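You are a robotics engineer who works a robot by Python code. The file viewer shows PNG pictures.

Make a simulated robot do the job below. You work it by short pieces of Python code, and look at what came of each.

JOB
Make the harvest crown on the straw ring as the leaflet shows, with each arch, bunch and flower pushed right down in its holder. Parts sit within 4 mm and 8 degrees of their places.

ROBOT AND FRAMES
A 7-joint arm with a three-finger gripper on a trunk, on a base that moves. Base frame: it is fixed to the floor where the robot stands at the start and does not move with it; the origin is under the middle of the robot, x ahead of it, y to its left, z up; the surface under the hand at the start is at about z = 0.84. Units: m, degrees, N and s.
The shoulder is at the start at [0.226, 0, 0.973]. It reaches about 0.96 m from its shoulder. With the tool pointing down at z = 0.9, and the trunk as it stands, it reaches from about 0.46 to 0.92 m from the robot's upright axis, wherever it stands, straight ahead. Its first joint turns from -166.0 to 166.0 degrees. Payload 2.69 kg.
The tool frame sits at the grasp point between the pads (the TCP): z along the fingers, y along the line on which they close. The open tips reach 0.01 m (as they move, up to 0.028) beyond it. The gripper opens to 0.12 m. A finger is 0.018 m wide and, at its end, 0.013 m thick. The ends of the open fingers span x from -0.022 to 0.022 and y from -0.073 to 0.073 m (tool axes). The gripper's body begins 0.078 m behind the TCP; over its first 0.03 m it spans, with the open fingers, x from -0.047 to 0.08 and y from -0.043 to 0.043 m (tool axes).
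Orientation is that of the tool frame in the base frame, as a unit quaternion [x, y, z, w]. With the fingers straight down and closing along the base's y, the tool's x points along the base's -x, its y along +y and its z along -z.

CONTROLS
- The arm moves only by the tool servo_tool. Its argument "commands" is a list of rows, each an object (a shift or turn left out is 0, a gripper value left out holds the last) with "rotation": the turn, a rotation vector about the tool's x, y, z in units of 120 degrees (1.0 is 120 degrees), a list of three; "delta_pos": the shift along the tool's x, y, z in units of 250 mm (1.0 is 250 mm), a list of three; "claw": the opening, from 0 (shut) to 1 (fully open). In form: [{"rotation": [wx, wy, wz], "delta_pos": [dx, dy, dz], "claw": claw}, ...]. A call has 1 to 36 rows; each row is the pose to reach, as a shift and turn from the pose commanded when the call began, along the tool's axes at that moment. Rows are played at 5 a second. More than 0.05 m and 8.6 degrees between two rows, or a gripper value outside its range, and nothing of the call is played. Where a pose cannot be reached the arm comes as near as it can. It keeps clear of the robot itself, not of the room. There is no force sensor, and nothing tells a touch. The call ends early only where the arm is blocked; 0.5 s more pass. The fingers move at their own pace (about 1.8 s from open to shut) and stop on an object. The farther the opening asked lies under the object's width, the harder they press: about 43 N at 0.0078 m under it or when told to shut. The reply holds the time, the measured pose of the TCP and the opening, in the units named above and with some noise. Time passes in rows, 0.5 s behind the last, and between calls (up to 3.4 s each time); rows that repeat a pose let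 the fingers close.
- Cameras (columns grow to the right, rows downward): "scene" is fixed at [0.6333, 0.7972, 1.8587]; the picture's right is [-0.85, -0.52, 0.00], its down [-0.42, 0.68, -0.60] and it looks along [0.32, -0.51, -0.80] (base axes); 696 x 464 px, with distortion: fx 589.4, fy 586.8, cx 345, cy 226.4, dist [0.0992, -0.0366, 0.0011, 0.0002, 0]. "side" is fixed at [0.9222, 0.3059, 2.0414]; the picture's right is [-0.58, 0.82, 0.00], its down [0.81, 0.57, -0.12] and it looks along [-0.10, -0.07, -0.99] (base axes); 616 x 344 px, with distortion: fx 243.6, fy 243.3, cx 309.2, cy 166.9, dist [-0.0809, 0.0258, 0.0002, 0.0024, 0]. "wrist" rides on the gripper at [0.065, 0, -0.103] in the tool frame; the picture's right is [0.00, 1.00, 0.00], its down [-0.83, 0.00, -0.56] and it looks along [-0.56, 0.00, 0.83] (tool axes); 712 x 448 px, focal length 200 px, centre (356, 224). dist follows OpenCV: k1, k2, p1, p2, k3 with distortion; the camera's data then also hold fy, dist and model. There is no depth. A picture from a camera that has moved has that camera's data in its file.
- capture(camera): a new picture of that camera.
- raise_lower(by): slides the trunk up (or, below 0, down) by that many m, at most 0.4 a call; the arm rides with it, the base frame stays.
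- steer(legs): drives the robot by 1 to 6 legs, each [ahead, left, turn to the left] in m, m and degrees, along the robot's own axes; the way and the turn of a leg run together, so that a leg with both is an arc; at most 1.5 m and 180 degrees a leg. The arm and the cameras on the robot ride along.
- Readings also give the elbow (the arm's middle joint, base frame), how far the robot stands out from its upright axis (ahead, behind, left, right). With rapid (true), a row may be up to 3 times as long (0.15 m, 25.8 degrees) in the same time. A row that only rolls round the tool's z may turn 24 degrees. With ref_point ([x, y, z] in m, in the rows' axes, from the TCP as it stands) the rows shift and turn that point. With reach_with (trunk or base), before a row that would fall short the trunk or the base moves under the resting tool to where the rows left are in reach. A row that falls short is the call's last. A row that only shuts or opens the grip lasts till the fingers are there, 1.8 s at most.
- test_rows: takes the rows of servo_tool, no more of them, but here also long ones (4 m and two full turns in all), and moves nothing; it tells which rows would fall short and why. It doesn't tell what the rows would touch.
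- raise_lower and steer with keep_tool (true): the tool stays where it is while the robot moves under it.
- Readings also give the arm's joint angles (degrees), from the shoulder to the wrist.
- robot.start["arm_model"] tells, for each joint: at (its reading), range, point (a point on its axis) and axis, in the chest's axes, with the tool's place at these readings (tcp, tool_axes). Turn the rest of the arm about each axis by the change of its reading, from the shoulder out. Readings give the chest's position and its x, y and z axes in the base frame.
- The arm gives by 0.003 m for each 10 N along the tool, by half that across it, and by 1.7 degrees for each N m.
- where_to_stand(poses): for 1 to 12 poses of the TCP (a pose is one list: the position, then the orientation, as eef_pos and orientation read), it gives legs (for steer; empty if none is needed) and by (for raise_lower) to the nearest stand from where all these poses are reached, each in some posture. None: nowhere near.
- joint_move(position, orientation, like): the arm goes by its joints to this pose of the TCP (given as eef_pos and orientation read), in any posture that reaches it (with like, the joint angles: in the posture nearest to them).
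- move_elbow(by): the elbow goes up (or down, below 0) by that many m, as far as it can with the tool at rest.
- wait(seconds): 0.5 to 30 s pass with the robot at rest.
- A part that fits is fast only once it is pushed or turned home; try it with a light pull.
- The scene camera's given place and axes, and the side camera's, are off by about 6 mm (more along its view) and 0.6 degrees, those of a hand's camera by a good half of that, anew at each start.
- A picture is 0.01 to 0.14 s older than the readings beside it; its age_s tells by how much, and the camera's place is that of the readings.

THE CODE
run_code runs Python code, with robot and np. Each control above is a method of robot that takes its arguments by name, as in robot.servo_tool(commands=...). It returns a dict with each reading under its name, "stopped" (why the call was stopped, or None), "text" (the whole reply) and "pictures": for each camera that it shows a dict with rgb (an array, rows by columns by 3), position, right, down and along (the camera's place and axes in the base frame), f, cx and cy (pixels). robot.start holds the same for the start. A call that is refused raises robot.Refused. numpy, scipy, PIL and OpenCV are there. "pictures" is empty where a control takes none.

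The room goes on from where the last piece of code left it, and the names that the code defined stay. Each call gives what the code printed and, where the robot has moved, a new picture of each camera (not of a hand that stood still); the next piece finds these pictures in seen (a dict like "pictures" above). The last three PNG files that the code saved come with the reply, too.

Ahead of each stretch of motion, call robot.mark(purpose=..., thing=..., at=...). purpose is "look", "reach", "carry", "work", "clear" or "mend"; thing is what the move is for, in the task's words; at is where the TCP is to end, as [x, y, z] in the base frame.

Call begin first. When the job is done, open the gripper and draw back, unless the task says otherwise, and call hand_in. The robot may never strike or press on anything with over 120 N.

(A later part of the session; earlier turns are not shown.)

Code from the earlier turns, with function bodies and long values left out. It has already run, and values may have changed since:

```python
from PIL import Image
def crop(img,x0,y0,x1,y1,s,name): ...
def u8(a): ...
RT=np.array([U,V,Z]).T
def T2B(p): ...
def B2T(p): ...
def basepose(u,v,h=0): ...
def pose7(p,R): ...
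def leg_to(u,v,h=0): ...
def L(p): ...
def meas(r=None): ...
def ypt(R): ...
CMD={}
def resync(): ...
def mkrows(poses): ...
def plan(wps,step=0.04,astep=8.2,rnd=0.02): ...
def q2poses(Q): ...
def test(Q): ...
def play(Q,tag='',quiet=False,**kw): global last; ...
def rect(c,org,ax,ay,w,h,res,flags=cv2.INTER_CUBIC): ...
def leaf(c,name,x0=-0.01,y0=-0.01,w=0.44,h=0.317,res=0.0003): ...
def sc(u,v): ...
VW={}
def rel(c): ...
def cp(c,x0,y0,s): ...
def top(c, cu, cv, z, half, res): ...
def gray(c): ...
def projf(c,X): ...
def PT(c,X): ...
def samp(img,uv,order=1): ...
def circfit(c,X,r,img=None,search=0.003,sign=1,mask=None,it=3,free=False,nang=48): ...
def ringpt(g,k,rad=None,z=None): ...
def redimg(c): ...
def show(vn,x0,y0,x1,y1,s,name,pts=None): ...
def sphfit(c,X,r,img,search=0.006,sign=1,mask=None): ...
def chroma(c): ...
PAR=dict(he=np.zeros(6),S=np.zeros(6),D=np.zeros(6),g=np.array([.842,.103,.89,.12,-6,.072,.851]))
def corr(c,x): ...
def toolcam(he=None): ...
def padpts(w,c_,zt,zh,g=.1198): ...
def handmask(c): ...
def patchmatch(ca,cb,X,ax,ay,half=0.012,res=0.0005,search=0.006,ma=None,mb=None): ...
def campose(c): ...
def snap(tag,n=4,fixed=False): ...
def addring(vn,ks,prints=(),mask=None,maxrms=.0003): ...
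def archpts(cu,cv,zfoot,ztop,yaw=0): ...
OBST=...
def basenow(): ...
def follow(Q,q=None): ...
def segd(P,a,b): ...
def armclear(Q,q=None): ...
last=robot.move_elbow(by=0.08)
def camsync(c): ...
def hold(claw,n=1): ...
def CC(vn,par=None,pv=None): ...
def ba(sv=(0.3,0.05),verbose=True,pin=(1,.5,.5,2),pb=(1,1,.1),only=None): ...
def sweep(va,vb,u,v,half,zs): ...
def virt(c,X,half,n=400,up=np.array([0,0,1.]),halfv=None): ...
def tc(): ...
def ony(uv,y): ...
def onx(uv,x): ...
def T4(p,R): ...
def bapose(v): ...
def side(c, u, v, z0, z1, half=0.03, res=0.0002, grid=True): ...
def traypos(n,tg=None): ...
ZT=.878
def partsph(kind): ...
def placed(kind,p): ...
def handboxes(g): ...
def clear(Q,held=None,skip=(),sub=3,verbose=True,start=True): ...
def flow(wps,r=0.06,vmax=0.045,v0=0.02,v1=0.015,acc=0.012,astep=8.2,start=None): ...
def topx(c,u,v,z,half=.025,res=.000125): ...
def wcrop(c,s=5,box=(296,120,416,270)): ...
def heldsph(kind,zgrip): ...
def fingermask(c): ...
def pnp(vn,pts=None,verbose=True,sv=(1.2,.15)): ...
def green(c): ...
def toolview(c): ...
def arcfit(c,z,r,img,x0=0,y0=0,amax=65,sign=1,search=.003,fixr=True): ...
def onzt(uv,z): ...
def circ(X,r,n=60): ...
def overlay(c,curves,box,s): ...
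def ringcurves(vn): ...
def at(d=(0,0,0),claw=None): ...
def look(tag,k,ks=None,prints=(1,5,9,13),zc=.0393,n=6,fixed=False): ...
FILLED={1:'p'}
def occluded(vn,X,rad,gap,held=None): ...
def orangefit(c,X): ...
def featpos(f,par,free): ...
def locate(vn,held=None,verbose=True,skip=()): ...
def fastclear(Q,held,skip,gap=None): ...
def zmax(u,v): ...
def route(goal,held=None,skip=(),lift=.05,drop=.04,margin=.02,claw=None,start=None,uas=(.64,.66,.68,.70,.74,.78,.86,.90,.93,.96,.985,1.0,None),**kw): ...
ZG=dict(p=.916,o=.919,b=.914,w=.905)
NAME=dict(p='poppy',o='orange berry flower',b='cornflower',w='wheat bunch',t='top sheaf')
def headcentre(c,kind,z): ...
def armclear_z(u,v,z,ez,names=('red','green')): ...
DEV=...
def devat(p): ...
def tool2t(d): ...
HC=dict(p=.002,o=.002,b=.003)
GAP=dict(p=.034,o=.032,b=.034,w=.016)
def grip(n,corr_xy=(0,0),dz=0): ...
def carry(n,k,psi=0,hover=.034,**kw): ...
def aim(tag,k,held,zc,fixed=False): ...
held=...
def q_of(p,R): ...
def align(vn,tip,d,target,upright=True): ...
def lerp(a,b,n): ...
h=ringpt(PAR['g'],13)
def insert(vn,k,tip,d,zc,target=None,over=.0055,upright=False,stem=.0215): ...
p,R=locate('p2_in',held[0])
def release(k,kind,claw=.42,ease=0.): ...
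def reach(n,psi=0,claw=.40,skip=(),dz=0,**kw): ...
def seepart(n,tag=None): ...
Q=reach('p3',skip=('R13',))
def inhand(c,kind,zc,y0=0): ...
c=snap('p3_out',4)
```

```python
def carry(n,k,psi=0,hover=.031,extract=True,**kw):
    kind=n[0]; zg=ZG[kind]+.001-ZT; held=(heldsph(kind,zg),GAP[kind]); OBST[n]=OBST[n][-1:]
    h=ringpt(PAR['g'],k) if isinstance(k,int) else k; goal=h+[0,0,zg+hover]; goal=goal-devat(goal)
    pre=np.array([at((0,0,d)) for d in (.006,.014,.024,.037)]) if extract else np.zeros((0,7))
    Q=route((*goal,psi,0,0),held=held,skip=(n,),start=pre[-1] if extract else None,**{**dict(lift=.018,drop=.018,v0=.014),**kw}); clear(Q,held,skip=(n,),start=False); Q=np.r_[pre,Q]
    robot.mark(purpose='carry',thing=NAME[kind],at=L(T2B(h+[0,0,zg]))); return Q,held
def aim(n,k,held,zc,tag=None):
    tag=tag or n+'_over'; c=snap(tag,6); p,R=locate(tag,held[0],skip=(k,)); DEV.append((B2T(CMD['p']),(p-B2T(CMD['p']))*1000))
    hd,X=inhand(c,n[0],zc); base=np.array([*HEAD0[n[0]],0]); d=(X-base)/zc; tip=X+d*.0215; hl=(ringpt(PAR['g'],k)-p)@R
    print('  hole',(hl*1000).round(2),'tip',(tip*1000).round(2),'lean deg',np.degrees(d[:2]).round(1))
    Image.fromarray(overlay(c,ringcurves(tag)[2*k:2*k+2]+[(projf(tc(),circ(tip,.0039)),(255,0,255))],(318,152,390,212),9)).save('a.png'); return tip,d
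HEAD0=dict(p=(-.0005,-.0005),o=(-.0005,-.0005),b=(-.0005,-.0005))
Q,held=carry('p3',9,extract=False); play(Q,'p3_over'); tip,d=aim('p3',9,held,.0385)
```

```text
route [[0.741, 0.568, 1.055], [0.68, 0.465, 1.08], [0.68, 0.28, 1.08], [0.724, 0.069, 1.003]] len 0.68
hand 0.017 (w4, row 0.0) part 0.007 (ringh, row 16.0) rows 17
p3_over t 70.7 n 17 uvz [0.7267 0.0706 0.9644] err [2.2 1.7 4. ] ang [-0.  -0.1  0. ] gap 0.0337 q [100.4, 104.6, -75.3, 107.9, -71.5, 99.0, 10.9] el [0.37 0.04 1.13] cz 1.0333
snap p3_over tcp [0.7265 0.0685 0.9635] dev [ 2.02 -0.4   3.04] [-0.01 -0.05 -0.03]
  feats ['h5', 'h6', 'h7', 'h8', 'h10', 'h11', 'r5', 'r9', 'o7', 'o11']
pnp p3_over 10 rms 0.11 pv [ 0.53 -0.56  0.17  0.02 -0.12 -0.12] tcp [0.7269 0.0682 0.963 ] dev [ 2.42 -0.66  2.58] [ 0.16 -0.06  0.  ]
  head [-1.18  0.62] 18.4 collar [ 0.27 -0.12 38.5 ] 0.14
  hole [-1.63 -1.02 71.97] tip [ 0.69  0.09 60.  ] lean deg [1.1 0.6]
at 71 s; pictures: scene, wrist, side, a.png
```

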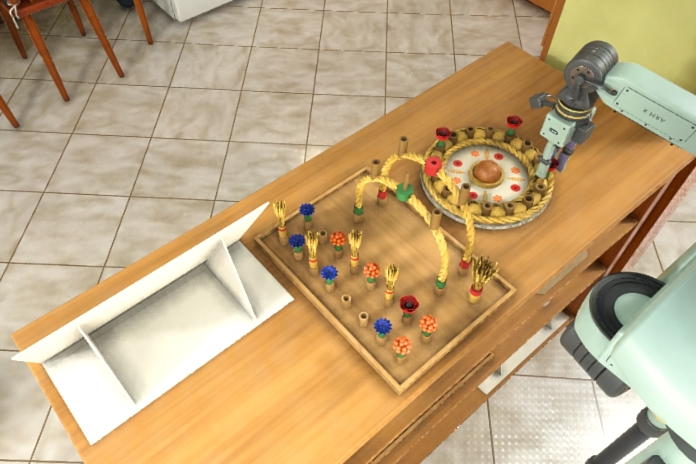

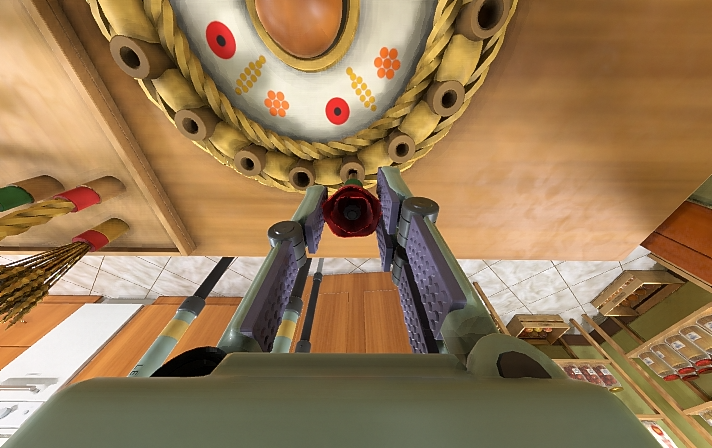

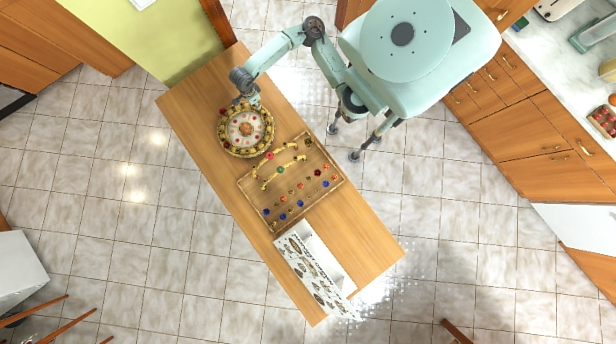

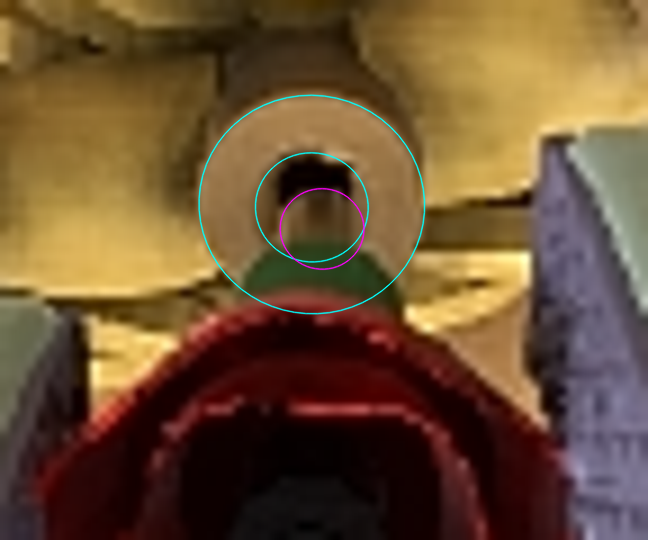

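```python
def press(n,k,tip,d,held,vn=None,over=.0055,stem=.0215,upright=None,zc=None):
    vn=vn or n+'_over'; up=np.degrees(np.hypot(*d[:2]))>2.5 if upright is None else upright
    Q=insert(vn,k,tip,d,0,over=over,stem=stem,upright=up)[:-2]
    robot.mark(purpose='work',thing=NAME[n[0]],at=L(T2B(Q[-1][:3]+[0,0,over]))); play(Q,n+'_in',quiet=True)
    c=snap(n+'_in',6); FILLED[k]=n[0]; p,R=locate(n+'_in',held[0],verbose=False); hl=(ringpt(PAR['g'],k)-p)@R; zc=tip[2]-stem
    dv=(p-B2T(CMD['p']))-(VW[vn]['ptrue']-B2T(VW[vn]['cmd'][0])); inhand(c,n[0],zc,y0=hl[1])
    print('  PRESS: holder top in tool',(hl*1000).round(2),'collar expected z %.1f'%(zc*1000),'give',(dv*1000).round(1)); return hl[2]-zc,dv[2]
tip[0]-=.0005
e,give=press('p3',9,tip,d,held)
if abs(e)<.002 and give>.002:
    release(9,'p',ease=give-.001)
    Q=reach('p4',skip=('R9',)); play(Q,'p4_at'); c,hc,X=seepart('p4')
```

```text
lateral fix [-1.81  1.15] gap 12.0
snap p3_in tcp [0.723  0.0703 0.9293] dev [0.33 0.23 7.82] [-0.   -0.23  0.03]
  head [-1.05  0.69] 18.7 collar [-0.2  -0.72 38.5 ] 0.1
  PRESS: holder top in tool [ 0.58  0.15 37.79] collar expected z 38.5 give [-0.5  0.2  4.8]
route [[0.723, 0.07, 0.985], [0.64, 0.28, 1.04], [0.64, 0.465, 1.04], [0.691, 0.501, 0.991]] len 0.63
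hand 0.006 (w4, row 15.0)  rows 15
forearm centre line (0.088, array([0.65, 0.14, 1.15]))
p4_at t 76.5 n 15 uvz [0.6912 0.5015 0.9166] err [0.3 0.4 0.6] ang [ 0.1  0.1 -0. ] gap 0.0481 q [50.4, 108.2, -74.7, 135.8, -66.4, 87.1, 87.3] el [0.65 0.14 1.16] cz 1.0352
snap p4_at tcp [0.6914 0.5026 0.9173] dev [0.49 1.47 1.29] [0.11 0.22 0.1 ]
  head [ 0.94 -3.8 ] 17.7 collar [ 1.9  -6.05 39.5 ] 0.54
at 77 s; pictures: scene, wrist, side
```

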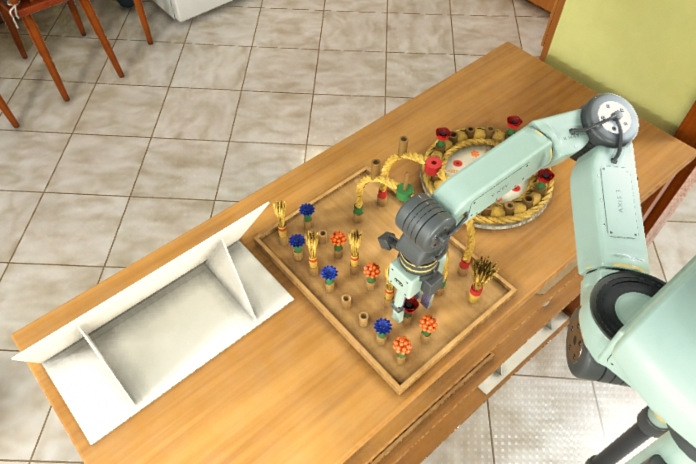

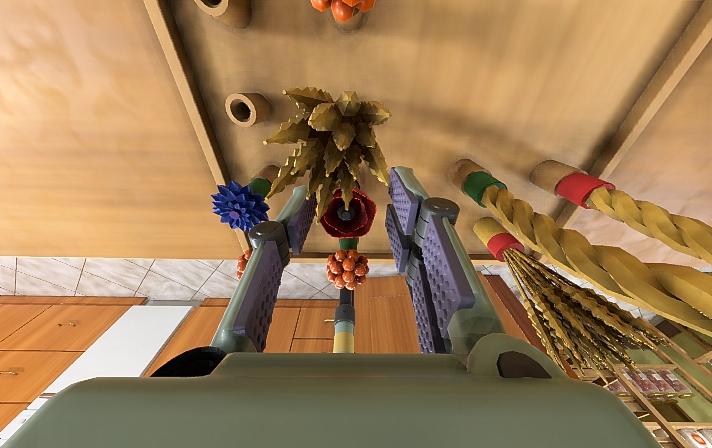

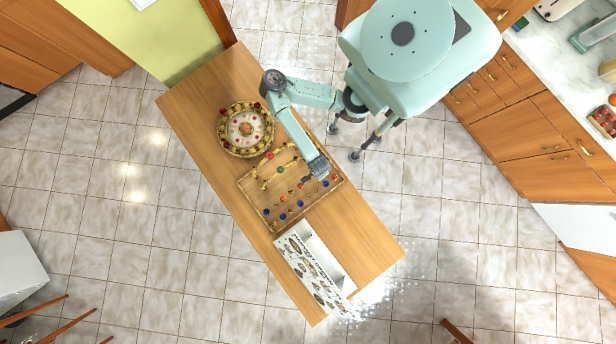

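```python
DEV+= [(np.array([.742,.568,.916]),np.array([-.2,1.8,.3])),(np.array([.691,.502,.916]),np.array([.3,.6,.8])),(np.array([.79,.565,.916]),np.array([1,3,1.]))]
crop(u8(c['rgb']),306,150,406,260,5,'b.png')
c=grip('p4',(.0006,-.0026))
if .031<last['finger_gap']<.036:
    Q,held=carry('p4',5); play(Q,'p4_over'); tip,d=aim('p4',5,held,.0388)
```

```text
p4_grip t 77.8 n 2 uvz [0.6922 0.5032 0.9169] err [ 0.7 -0.5  0.9] ang [0.1 0.  0.1] gap 0.034 q [50.0, 108.3, -74.8, 135.6, -66.5, 87.0, 87.5] el [0.64 0.15 1.16] cz 1.0351
snap p4_grip tcp [0.6929 0.503  0.916 ] dev [ 1.36 -0.7  -0.02] [0.12 0.04 0.05]
route [[0.692, 0.504, 0.996], [0.66, 0.465, 1.06], [0.66, 0.28, 1.06], [0.804, 0.219, 1.003]] len 0.52
hand 0.020 (w4, row 0.0) part 0.007 (ringh, row 12.0) rows 13
p4_over t 81.6 n 17 uvz [0.8047 0.2186 0.9608] err [ 0.4 -0.1  0.6] ang [0.1 0.  0.1] gap 0.034 q [80.2, 103.8, -74.4, 111.2, -71.2, 99.0, 34.4] el [0.5  0.04 1.13] cz 1.0331
snap p4_over tcp [0.8046 0.2183 0.9591] dev [ 0.29 -0.38 -1.13] [ 0.04 -0.03  0.05]
  feats ['h3', 'h10', 'h11', 'h12', 'r5', 'r9', 'r13', 'o3', 'o7', 'o11', 'o15']
pnp p4_over 11 rms 0.13 pv [ 0.51 -0.55 -0.7  -0.09 -0.05 -0.04] tcp [0.8053 0.2179 0.9595] dev [ 0.99 -0.79 -0.77] [0.1  0.06 0.05]
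  head [-2.05  0.7 ] 18.7 collar [-1.11 -0.69 38.8 ] 0.13
  hole [ 0.04 -1.11 68.43] tip [-1.45 -0.79 60.3 ] lean deg [-0.9 -0.3]
at 82 s; pictures: scene, wrist, side, b.png, a.png
```

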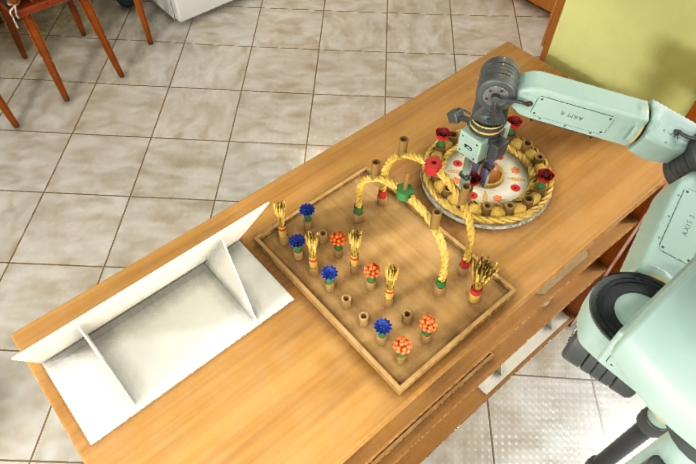

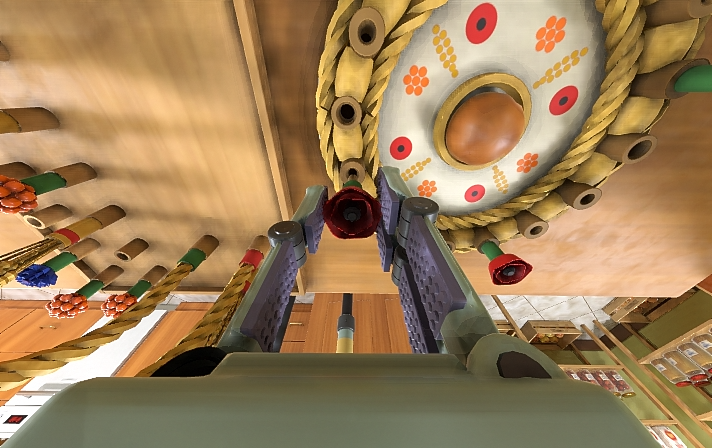

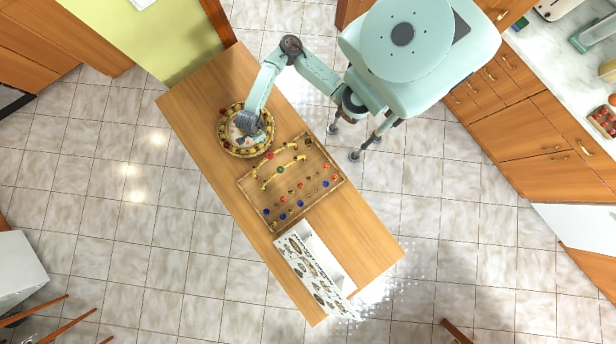

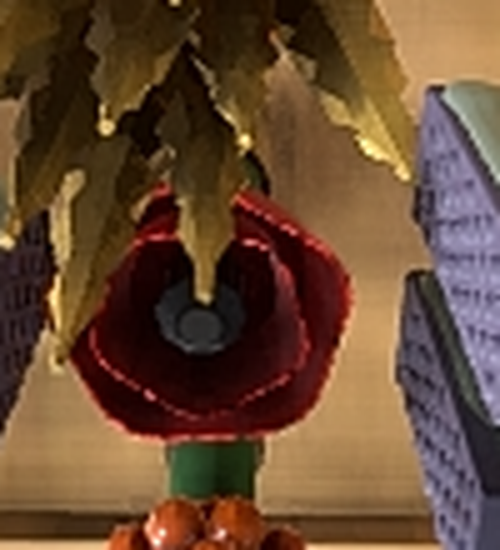

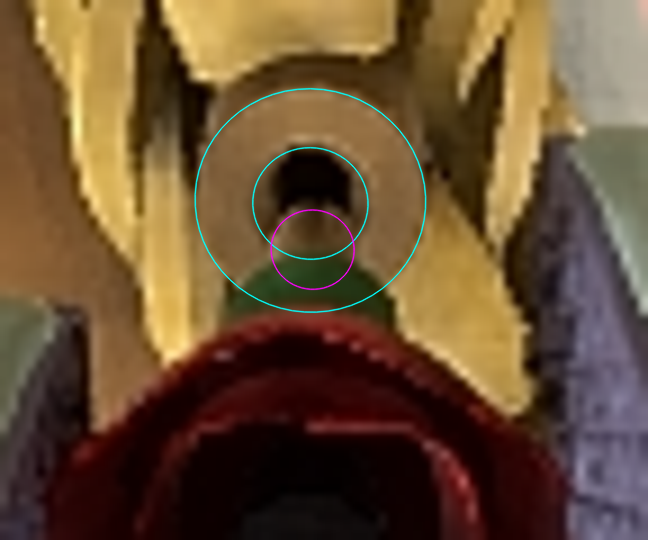

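```python
tip[0]+=.0003
e,give=press('p4',5,tip,d,held)
Image.fromarray(np.hstack([side(CC(v_),*ringpt(PAR['g'],k)[:2],.86,.95,half=.025,res=.000125) for v_,k in (('p4_over',9),('p4_in',9),('p2_over',1),('p4_in',13))])).save('b.png')
if abs(e)<.002 and give>.002:
    release(5,'p',ease=give-.001)
    Q=reach('o3',skip=('R5',)); play(Q,'o3_at'); c,hc,X=seepart('o3'); Image.fromarray(wcrop(c,5)).save('a.png')
```

```text
lateral fix [1.18 0.34] gap 8.1
snap p4_in tcp [0.8055 0.2204 0.9297] dev [0.02 1.42 4.62] [-0.17  0.17  0.11]
  head [-1.76  0.82] 18.9 collar [-1.76 -0.65 38.8 ] 0.06
  PRESS: holder top in tool [-1.36 -0.06 38.15] collar expected z 38.8 give [0.1 0.9 4.9]
route [[0.805, 0.219, 0.989], [0.64, 0.28, 1.04], [0.64, 0.465, 1.04], [0.641, 0.504, 0.995]] len 0.56
hand 0.012 (o4, row 13.3)  rows 14
forearm centre line (0.112, array([0.64, 0.14, 1.15]))
o3_at t 87.2 n 14 uvz [0.6396 0.5048 0.9218] err [-1.9  1.2  2.1] ang [ 0.1  0.1 -0.1] gap 0.0486 q [50.7, 108.6, -69.5, 143.1, -62.6, 86.9, 95.0] el [0.64 0.14 1.16] cz 1.0339
snap o3_at tcp [0.6397 0.5036 0.9218] dev [-1.75 -0.03  2.07] [-0.12  0.03  0.01]
  head [ 6.55 -1.6 ] 14.9 collar [ 3.22 -2.37 42.5 ] 0.15
at 87 s; pictures: scene, wrist, side, b.png, a.png
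```

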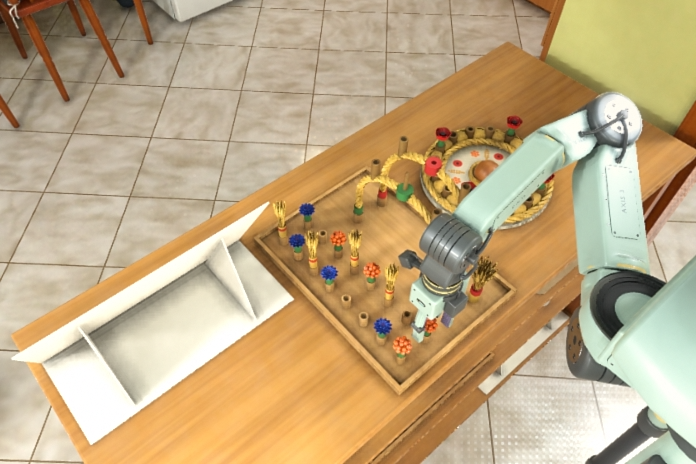

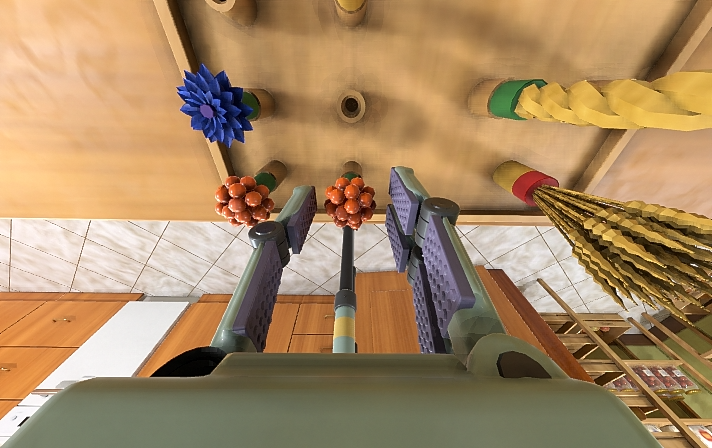

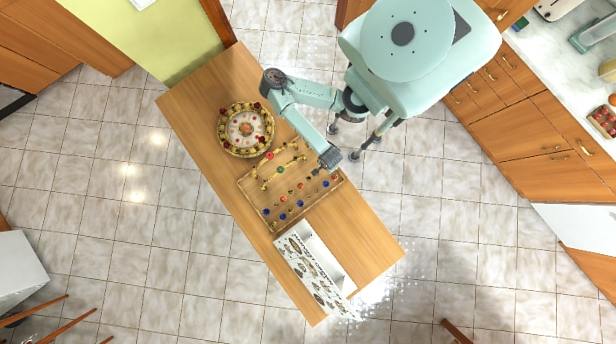

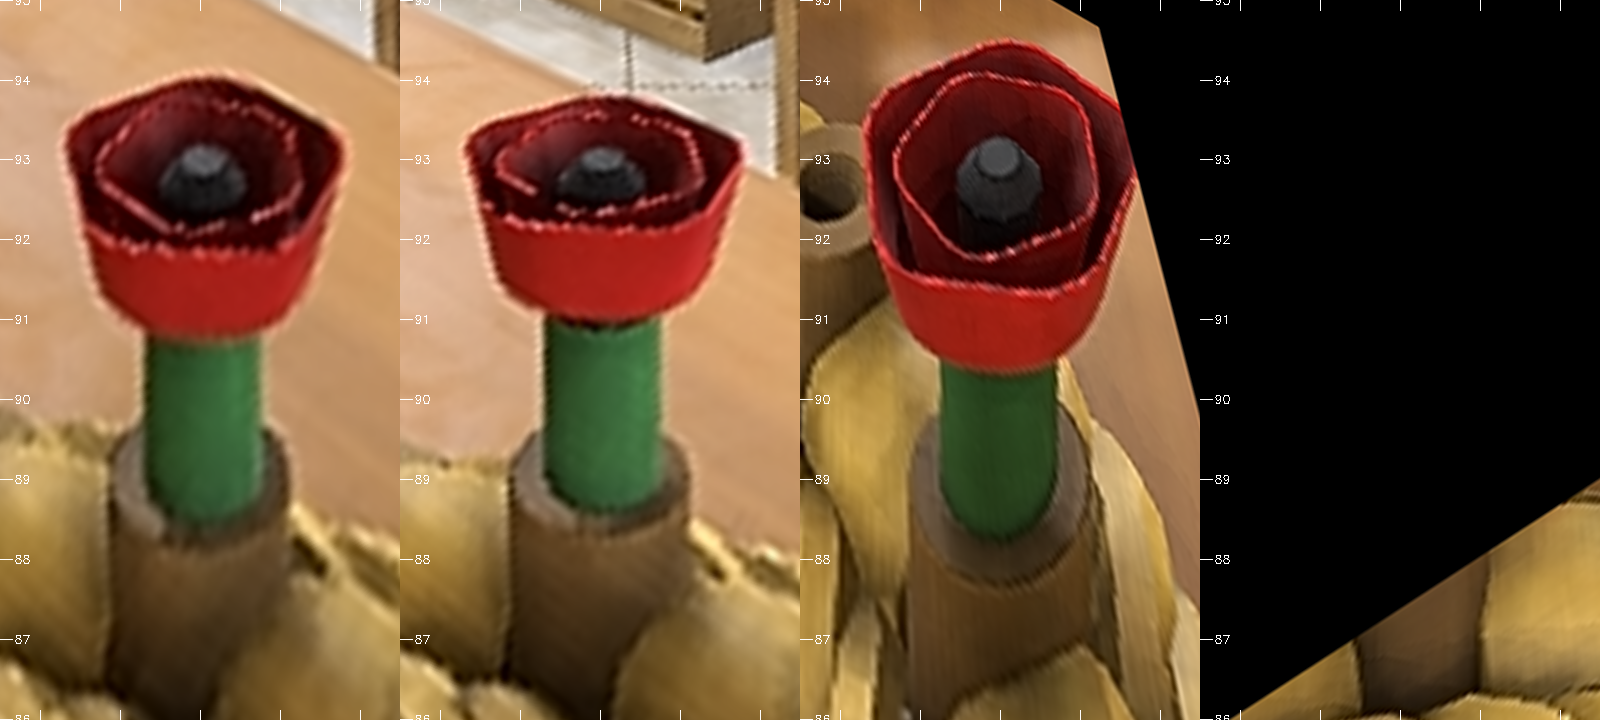

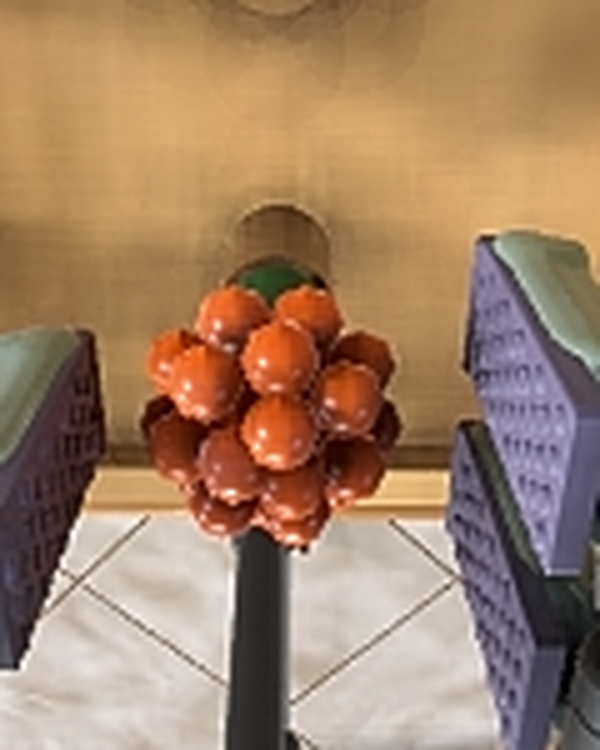

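```python
DEV+=[(np.array([.641,.504,.92]),np.array([-2.,.3,2.]))]
ZG['o']=.9165; HC['o']=.008
c=grip('o3',(.0033,-.0018),dz=-.004); inhand(c,'o',.040); Image.fromarray(wcrop(c,6)).save('a.png')
```

```text
o3_grip t 88.5 n 2 uvz [0.6433 0.5079 0.9159] err [-1.4  2.4  0.2] ang [ 0.1 -0.  -0.1] gap 0.0321 q [50.2, 108.5, -70.7, 142.8, -63.7, 86.4, 94.9] el [0.64 0.14 1.16] cz 1.0339
snap o3_grip tcp [0.6423 0.5062 0.9166] dev [-2.49  0.73  0.92] [-0.01 -0.02  0.1 ]
  head [-3.19 -0.91] 15.3 collar [-1.04  0.33 40.  ] 0.09
at 89 s; pictures: scene, wrist, side, a.png
```

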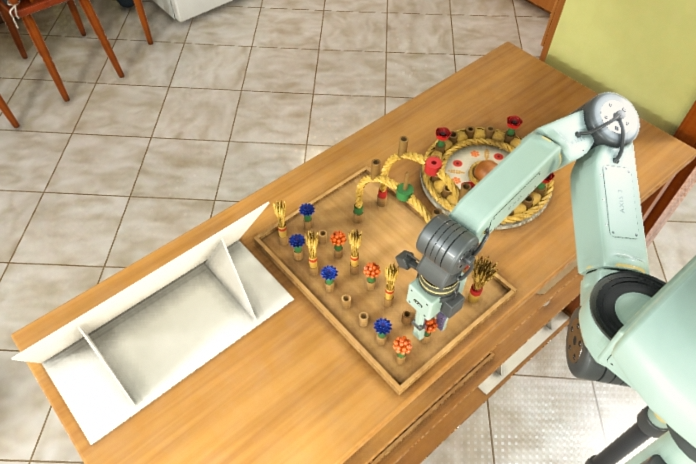

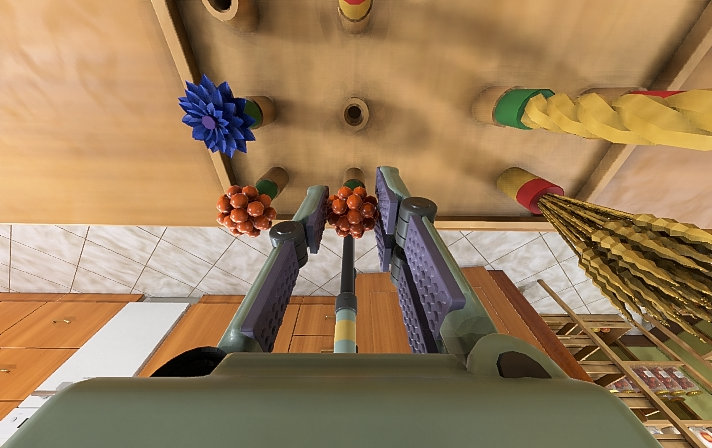

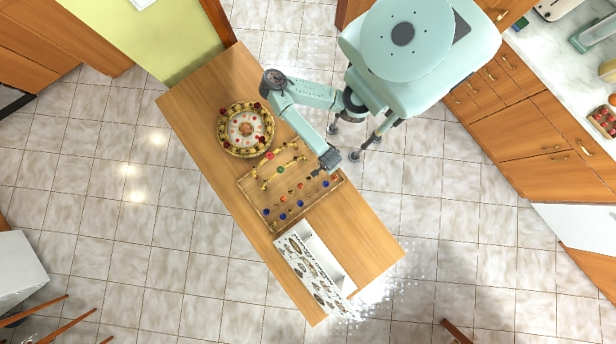

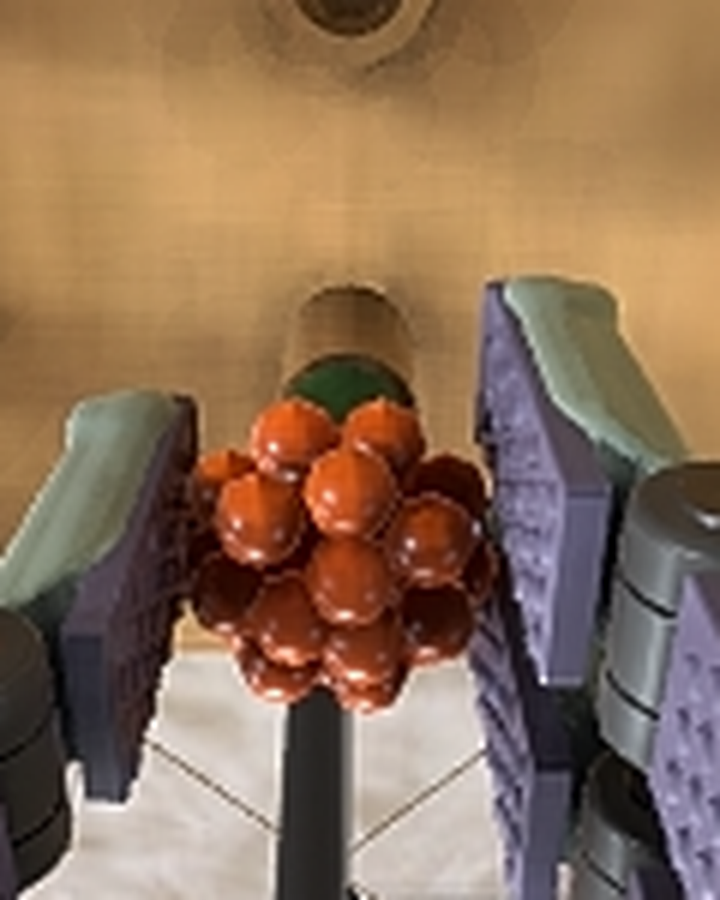

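```python
HC['o']=.004
Q,held=carry('o3',11); play(Q,'o3_over'); tip,d=aim('o3',11,held,.0383)
```

```text
route [[0.645, 0.505, 0.996], [0.66, 0.465, 1.06], [0.66, 0.28, 1.06], [0.782, -0.002, 1.003]] len 0.66
hand 0.029 (red, row 4.7) part 0.007 (ringh, row 15.0) rows 16
o3_over t 93.1 n 20 uvz [0.7839 0.0006 0.9644] err [1.9 2.5 4.3] ang [ 0.1 -0.  -0.1] gap 0.0321 q [90.6, 102.9, -78.8, 88.5, -77.3, 101.3, 0.4] el [0.43 0.03 1.12] cz 1.0339
snap o3_over tcp [0.7835 0.0005 0.9625] dev [1.51 2.41 2.34] [-0.01  0.01  0.03]
  feats ['h4', 'h6', 'h7', 'h8', 'h12', 'r5', 'r9', 'r13', 'o3', 'o7', 'o11']
pnp o3_over 11 rms 0.15 pv [ 1.04 -2.48 -0.84 -0.26 -0.04 -0.21] tcp [ 0.7856 -0.0004  0.9621] dev [3.57 1.48 1.95] [0.14 0.27 0.18]
  head [-1.07 -0.94] 14.3 collar [-1.78 -0.05 38.3 ] 0.15
  hole [-1.59  1.22 71.01] tip [-2.49  0.2  59.8 ] lean deg [-1.9  0.7]
at 93 s; pictures: scene, wrist, side, a.png
```

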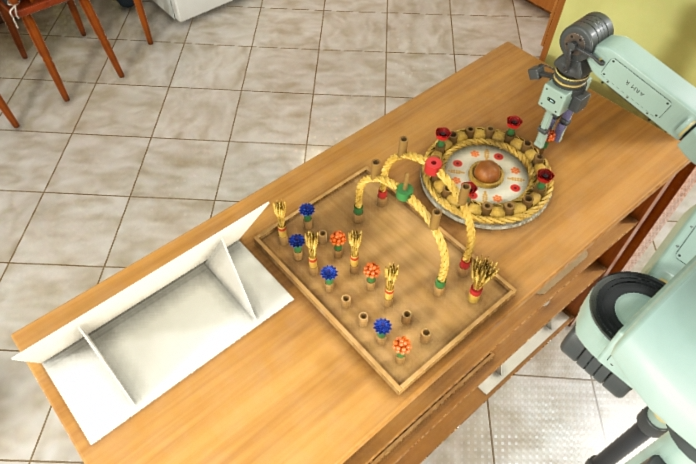

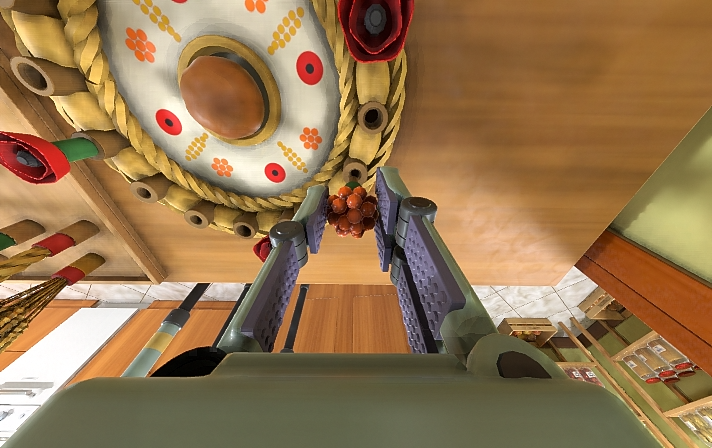

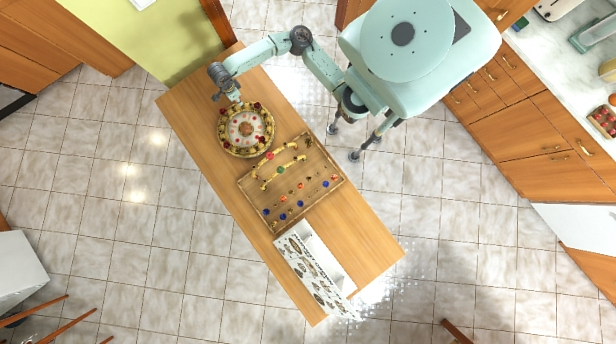

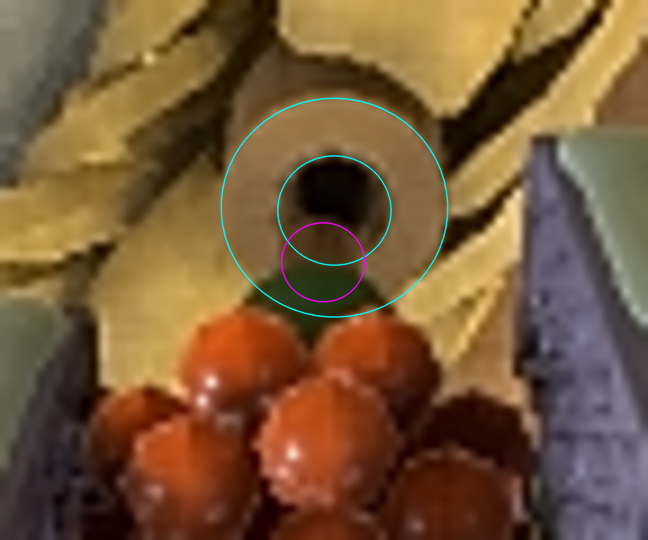

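```python
e,give=press('o3',11,tip,d,held,over=.0065)
def pull(n,k,held,give,by=.0012):
    play(np.array([at((0,0,give*.6)),at((0,0,give+by))]),n+'_pull',quiet=True); c=snap(n+'_pull',6); p,R=locate(n+'_pull',held[0],verbose=False); hl=(ringpt(PAR['g'],k)-p)@R
    vn=n+'_over'; dv=(p-B2T(CMD['p']))-(VW[vn]['ptrue']-B2T(VW[vn]['cmd'][0])); print('  PULL: holder top in tool',(hl*1000).round(2),'give',(dv*1000).round(1)); return c,hl
c,hl=pull('o3',11,held,give); inhand(c,'o',.0383)
```

```text
lateral fix [ 0.85 -1.  ] gap 11.2
snap o3_in tcp [ 0.7835 -0.0004  0.9283] dev [0.65 2.46 7.44] [-0.01 -0.19  0.1 ]
  head [-0.88 -0.86] 14.3 collar [-1.24 -0.07 38.3 ] 0.09
  PRESS: holder top in tool [-1.58  0.02 37.91] collar expected z 38.3 give [-1.2 -0.1  6.1]
snap o3_pull tcp [ 0.7826 -0.0001  0.9297] dev [-0.25  2.79  1.46] [0.01 0.03 0.08]
  PULL: holder top in tool [-1.53 -0.01 38.  ] give [-1.1 -0.2 -1.1]
  head [-1.05 -0.92] 14.4 collar [-1.28  0.03 38.3 ] 0.1
at 95 s; pictures: scene, wrist, side
```

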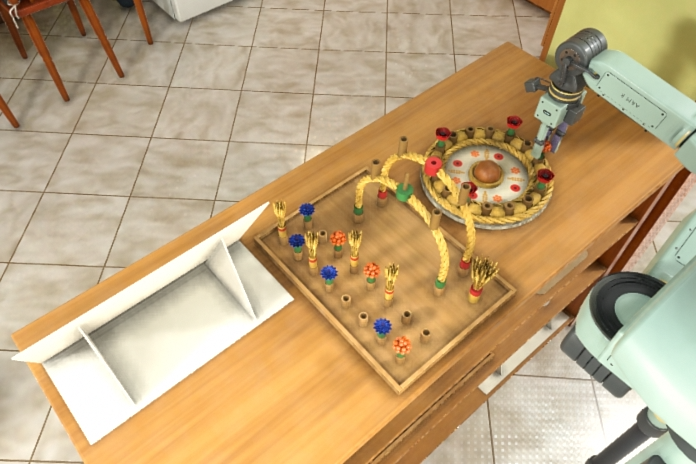

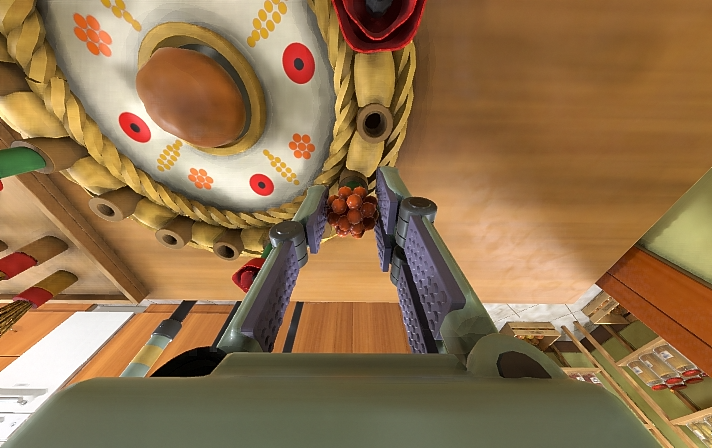

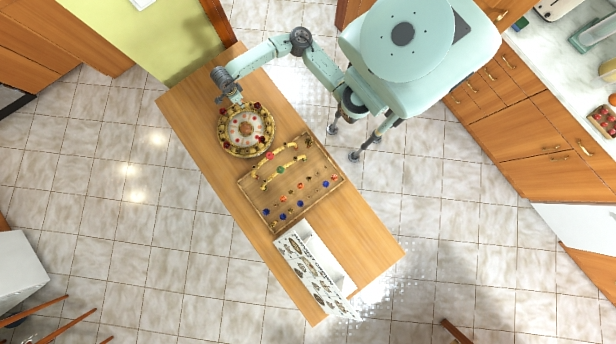

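```python
play(np.array([at((0,0,.0013))]),'o3_pull2',quiet=True); c=snap('o3_pull2',6); p,R=locate('o3_pull2',held[0]); print((ringpt(PAR['g'],11)-p)@R*1000); inhand(c,'o',.0383)
```

```text
snap o3_pull2 tcp [ 0.783  -0.0005  0.9299] dev [0.14 2.44 0.42] [-0.13  0.08  0.03]
  feats ['h6', 'h7', 'h8', 'h12', 'r5', 'r9', 'r13', 'o3', 'o7', 'o11']
pnp o3_pull2 10 rms 0.16 pv [ 1.25 -2.26 -1.44 -0.19 -0.05 -0.26] tcp [ 0.7853 -0.0016  0.9301] dev [2.47 1.34 0.58] [0.06 0.27 0.21]
[-1.4863 -0.0473 39.0505]
  head [-1.01 -0.93] 14.3 collar [-1.23 -0.05 38.3 ] 0.09
at 96 s; pictures: scene, wrist, side
```

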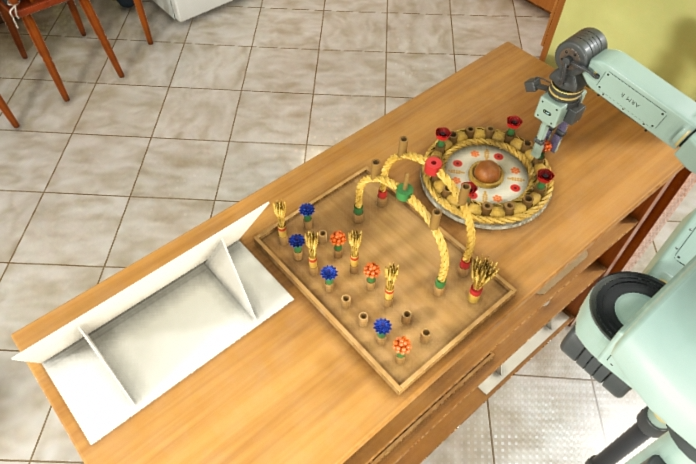

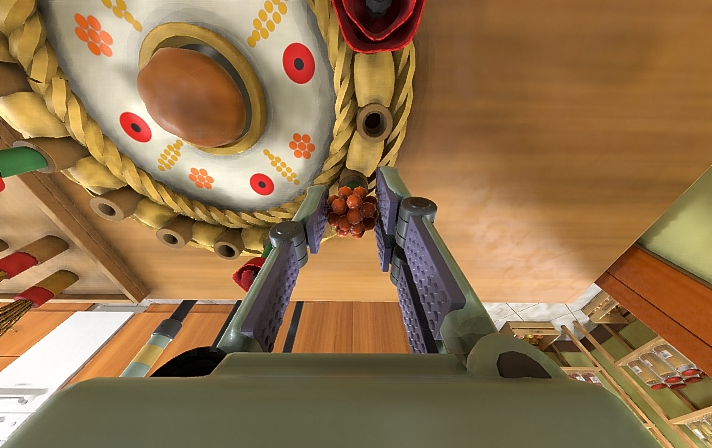

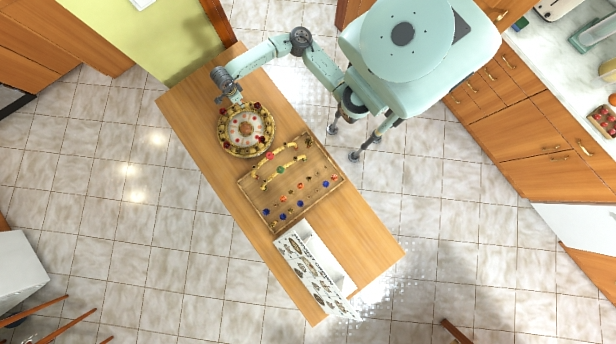

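```python
Q=np.array([at((0,0,d)) for d in (.011,.022,.022,.011,.001,-.004,-.0075)]); play(Q,'o3_in2',quiet=True)
c=snap('o3_in2',6); p,R=locate('o3_in2',held[0]); hl=(ringpt(PAR['g'],11)-p)@R; print(hl*1000)
if abs(hl[2]-.038)<.001:
    release(11,'o',ease=.0055)
    Q=reach('o4',skip=('R11',)); play(Q,'o4_at'); c,hc,X=seepart('o4')
```

```text
snap o3_in2 tcp [ 0.7833 -0.0013  0.9293] dev [0.47 1.56 7.32] [-0.15 -0.01 -0.02]
  feats ['h6', 'h7', 'h8', 'r5', 'r9', 'r13', 'o3', 'o7', 'o11']
pnp o3_in2 9 rms 0.13 pv [ 0.69 -1.6  -0.97 -0.06  0.02 -0.19] tcp [ 0.7851 -0.0021  0.9293] dev [2.23 0.84 7.31] [-0.06  0.05  0.15]
[-1.3928 -0.6204 38.2679]
route [[0.783, -0.003, 0.988], [0.64, 0.28, 1.04], [0.64, 0.465, 1.04], [0.642, 0.569, 0.992]] len 0.76
hand 0.020 (b4, row 17.0)  rows 18
forearm centre line (0.082, array([0.7 , 0.21, 1.15]))
o4_at t 102.1 n 18 uvz [0.6428 0.5704 0.9212] err [0.4 1.8 4.5] ang [ 0.1  0.3 -0.2] gap 0.0484 q [35.7, 108.3, -73.0, 136.9, -65.0, 87.8, 103.3] el [0.69 0.21 1.15] cz 1.0323
snap o4_at tcp [0.6418 0.5705 0.9188] dev [-0.64  1.91  2.04] [0.01 0.45 0.11]
  head [ 2.7  -1.24] 15.3 collar [ 1.56 -0.57 40.  ] 0.15
at 102 s; pictures: scene, wrist, side
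```

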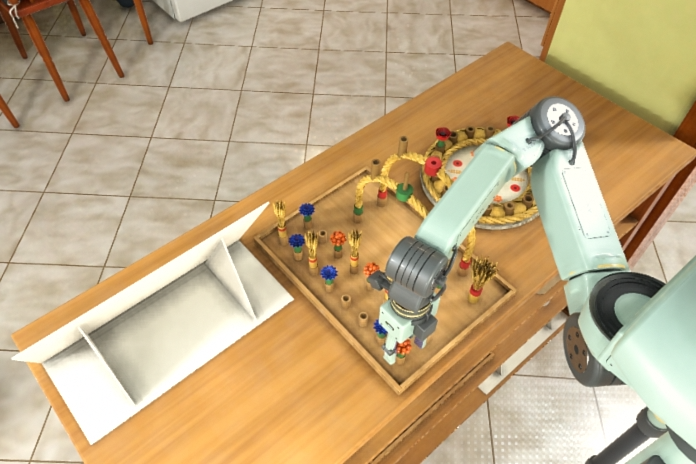

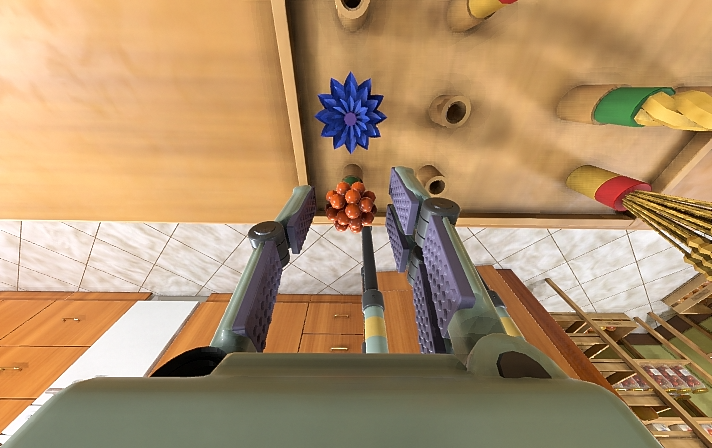

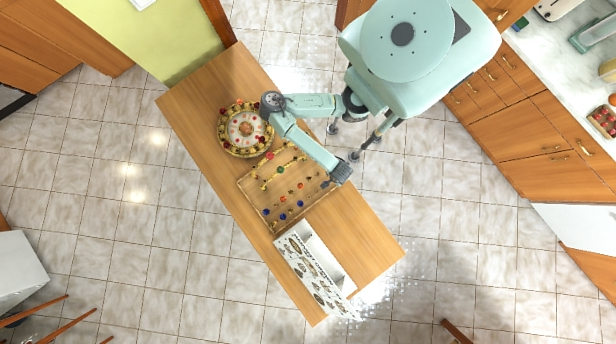

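```python
def zgrip(c): return (c['tcp'][2]+B2T(c['rd']['eef_pos'])[2])/2-ZT-.0003
c=grip('o4',(.0015,-.0004),dz=-.003); zc=zgrip(c); print(zc); inhand(c,'o',zc)
if .030<last['finger_gap']<.034:
    Q,held=carry('o4',7); play(Q,'o4_over'); tip,d=aim('o4',7,held,zc)
```

```text
o4_grip t 103.4 n 2 uvz [0.6439 0.5711 0.9169] err [-0.1  2.1  3.2] ang [-0.   0.3 -0.1] gap 0.0322 q [35.7, 108.1, -73.7, 136.8, -65.7, 87.5, 103.2] el [0.7  0.21 1.15] cz 1.0323
snap o4_grip tcp [0.644  0.5693 0.9151] dev [0.08 0.26 1.35] [-0.06  0.28  0.14]
0.03768230198370167
  head [-1.21 -0.91] 14.5 collar [-0.77  0.26 37.68] 0.18
route [[0.644, 0.569, 0.994], [0.66, 0.465, 1.06], [0.66, 0.28, 1.06], [0.733, 0.161, 1.004]] len 0.55
hand 0.029 (red, row 6.0) part 0.007 (ringh, row 13.0) rows 14
o4_over t 107.6 n 18 uvz [0.7316 0.1617 0.9644] err [-1.2  0.7  3.7] ang [-0.   0.3 -0.2] gap 0.0322 q [95.5, 104.3, -71.5, 117.7, -68.4, 99.3, 26.2] el [0.4  0.03 1.13] cz 1.0308
snap o4_over tcp [0.7309 0.1614 0.9645] dev [-1.96  0.45  3.77] [0.06 0.31 0.14]
  feats ['h6', 'h10', 'h12', 'r5', 'r9', 'o7', 'o11']
pnp o4_over 7 rms 0.13 pv [ 1.26 -1.27 -0.58  0.05  0.05 -0.  ] tcp [0.7324 0.1601 0.9642] dev [-0.5  -0.89  3.49] [0.02 0.27 0.16]
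  head [-1.28 -0.72] 14.3 collar [-1.45 -0.36 37.68] 0.2
  hole [ 2.26 -0.74 73.15] tip [-1.98 -0.29 59.18] lean deg [-1.4  0.2]
at 108 s; pictures: scene, wrist, side, a.png
```

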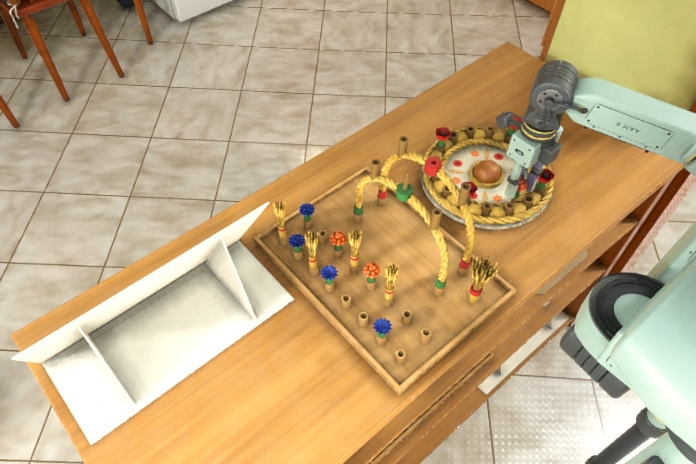

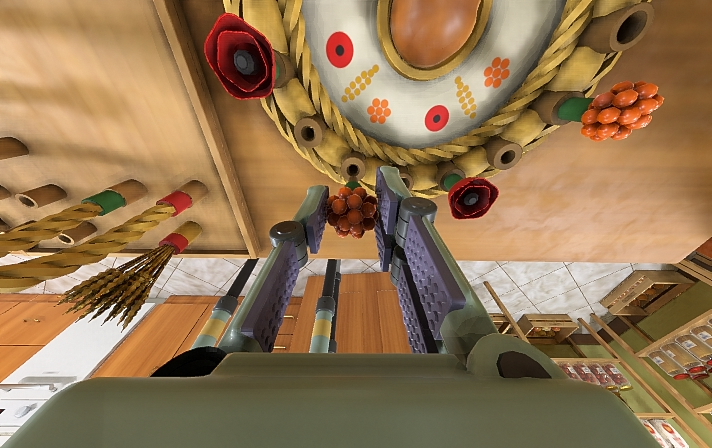

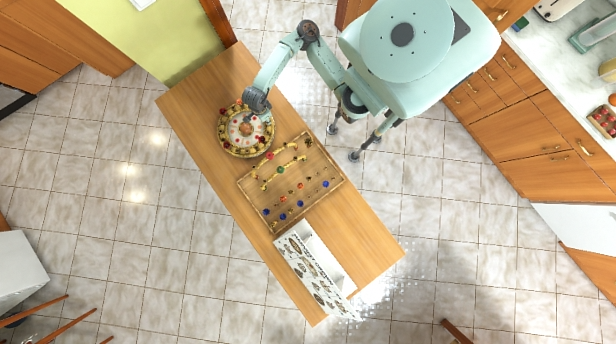

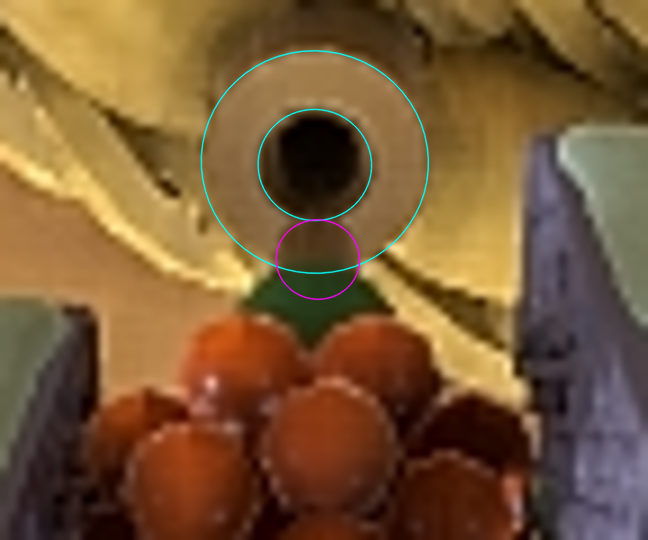

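```python
def refine(n,k,tip,d,held,vn=None,gap=.004):
    vn=vn or n+'_over'; h=ringpt(PAR['g'],k); up=np.degrees(np.hypot(*d[:2]))>2.5
    q=align(vn,tip,d,h+[0,0,gap],up); play(np.array([q]),n+'_over2',quiet=True)
    return aim(n,k,held,tip[2]-.0215,tag=n+'_over2')
def finish(n,k,tip,d,held,nxt=None,**kw):
    vn=n+'_over'; c=VW[vn]; q=align(vn,tip,d,ringpt(PAR['g'],k),False)
    if np.linalg.norm((q-hold(0)[0])[:2])>.0026 or np.degrees(np.hypot(*d[:2]))>2.5:
        tip,d=refine(n,k,tip,d,held); vn=n+'_over2'
    e,give=press(n,k,tip,d,held,vn=vn,upright=False)
    ok=abs(e)<.002 and give>.0025
    if ok: release(k,n[0],ease=give-.0005,**kw)
    else: print('NOT SEATED?')
    return ok
if finish('o4',7,tip,d,held):
    Q=reach('o2',skip=('R7',)); play(Q,'o2_at'); c,hc,X=seepart('o2'); Image.fromarray(wcrop(c,5)).save('b.png')
```

```text
snap o4_over2 tcp [0.7361 0.162  0.9537] dev [-0.92  0.59  2.96] [0.06 0.4  0.08]
  feats ['h6', 'h10', 'h12', 'r5', 'r9', 'o7', 'o11']
pnp o4_over2 7 rms 0.16 pv [ 0.1  -1.09 -0.    0.11  0.06 -0.1 ] tcp [0.7372 0.1618 0.953 ] dev [0.17 0.39 2.24] [0.07 0.29 0.2 ]
  head [-1.19 -0.79] 14.3 collar [-1.25  0.25 37.68] 0.14
  hole [-2.61  1.04 61.93] tip [-1.68  0.68 59.18] lean deg [-1.1  1.1]
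  lateral fix [-0.94 -0.36] gap 2.7
snap o4_in tcp [0.7354 0.1627 0.9279] dev [-0.7   1.65  6.9 ] [-0.06  0.12  0.06]
  head [-1.38 -0.79] 14.3 collar [-1.39 -0.4  37.68] 0.1
  PRESS: holder top in tool [-1.59 -0.2  37.74] collar expected z 37.7 give [-0.3 -0.8  5.6]
route [[0.736, 0.161, 0.986], [0.66, 0.28, 1.08], [0.66, 0.465, 1.08], [0.791, 0.502, 1.052]] len 0.69
hand 0.007 (w3, row 16.0)  rows 16
forearm centre line (0.062, array([0.66, 0.16, 1.15]))
o2_at t 114.1 n 16 uvz [0.7887 0.5034 0.9185] err [-2.6  1.3  1.6] ang [-0.   0.1  0.3] gap 0.0483 q [45.3, 105.4, -79.4, 119.3, -71.3, 91.3, 75.7] el [0.67 0.16 1.14] cz 1.0329
snap o2_at tcp [0.7891 0.502  0.9184] dev [-2.21 -0.06  1.53] [0.24 0.09 0.04]
  head [ 2.79 -2.45] 15.0 collar [ 2.23 -1.06 40.  ] 0.49
at 114 s; pictures: scene, wrist, side, a.png, b.png
```

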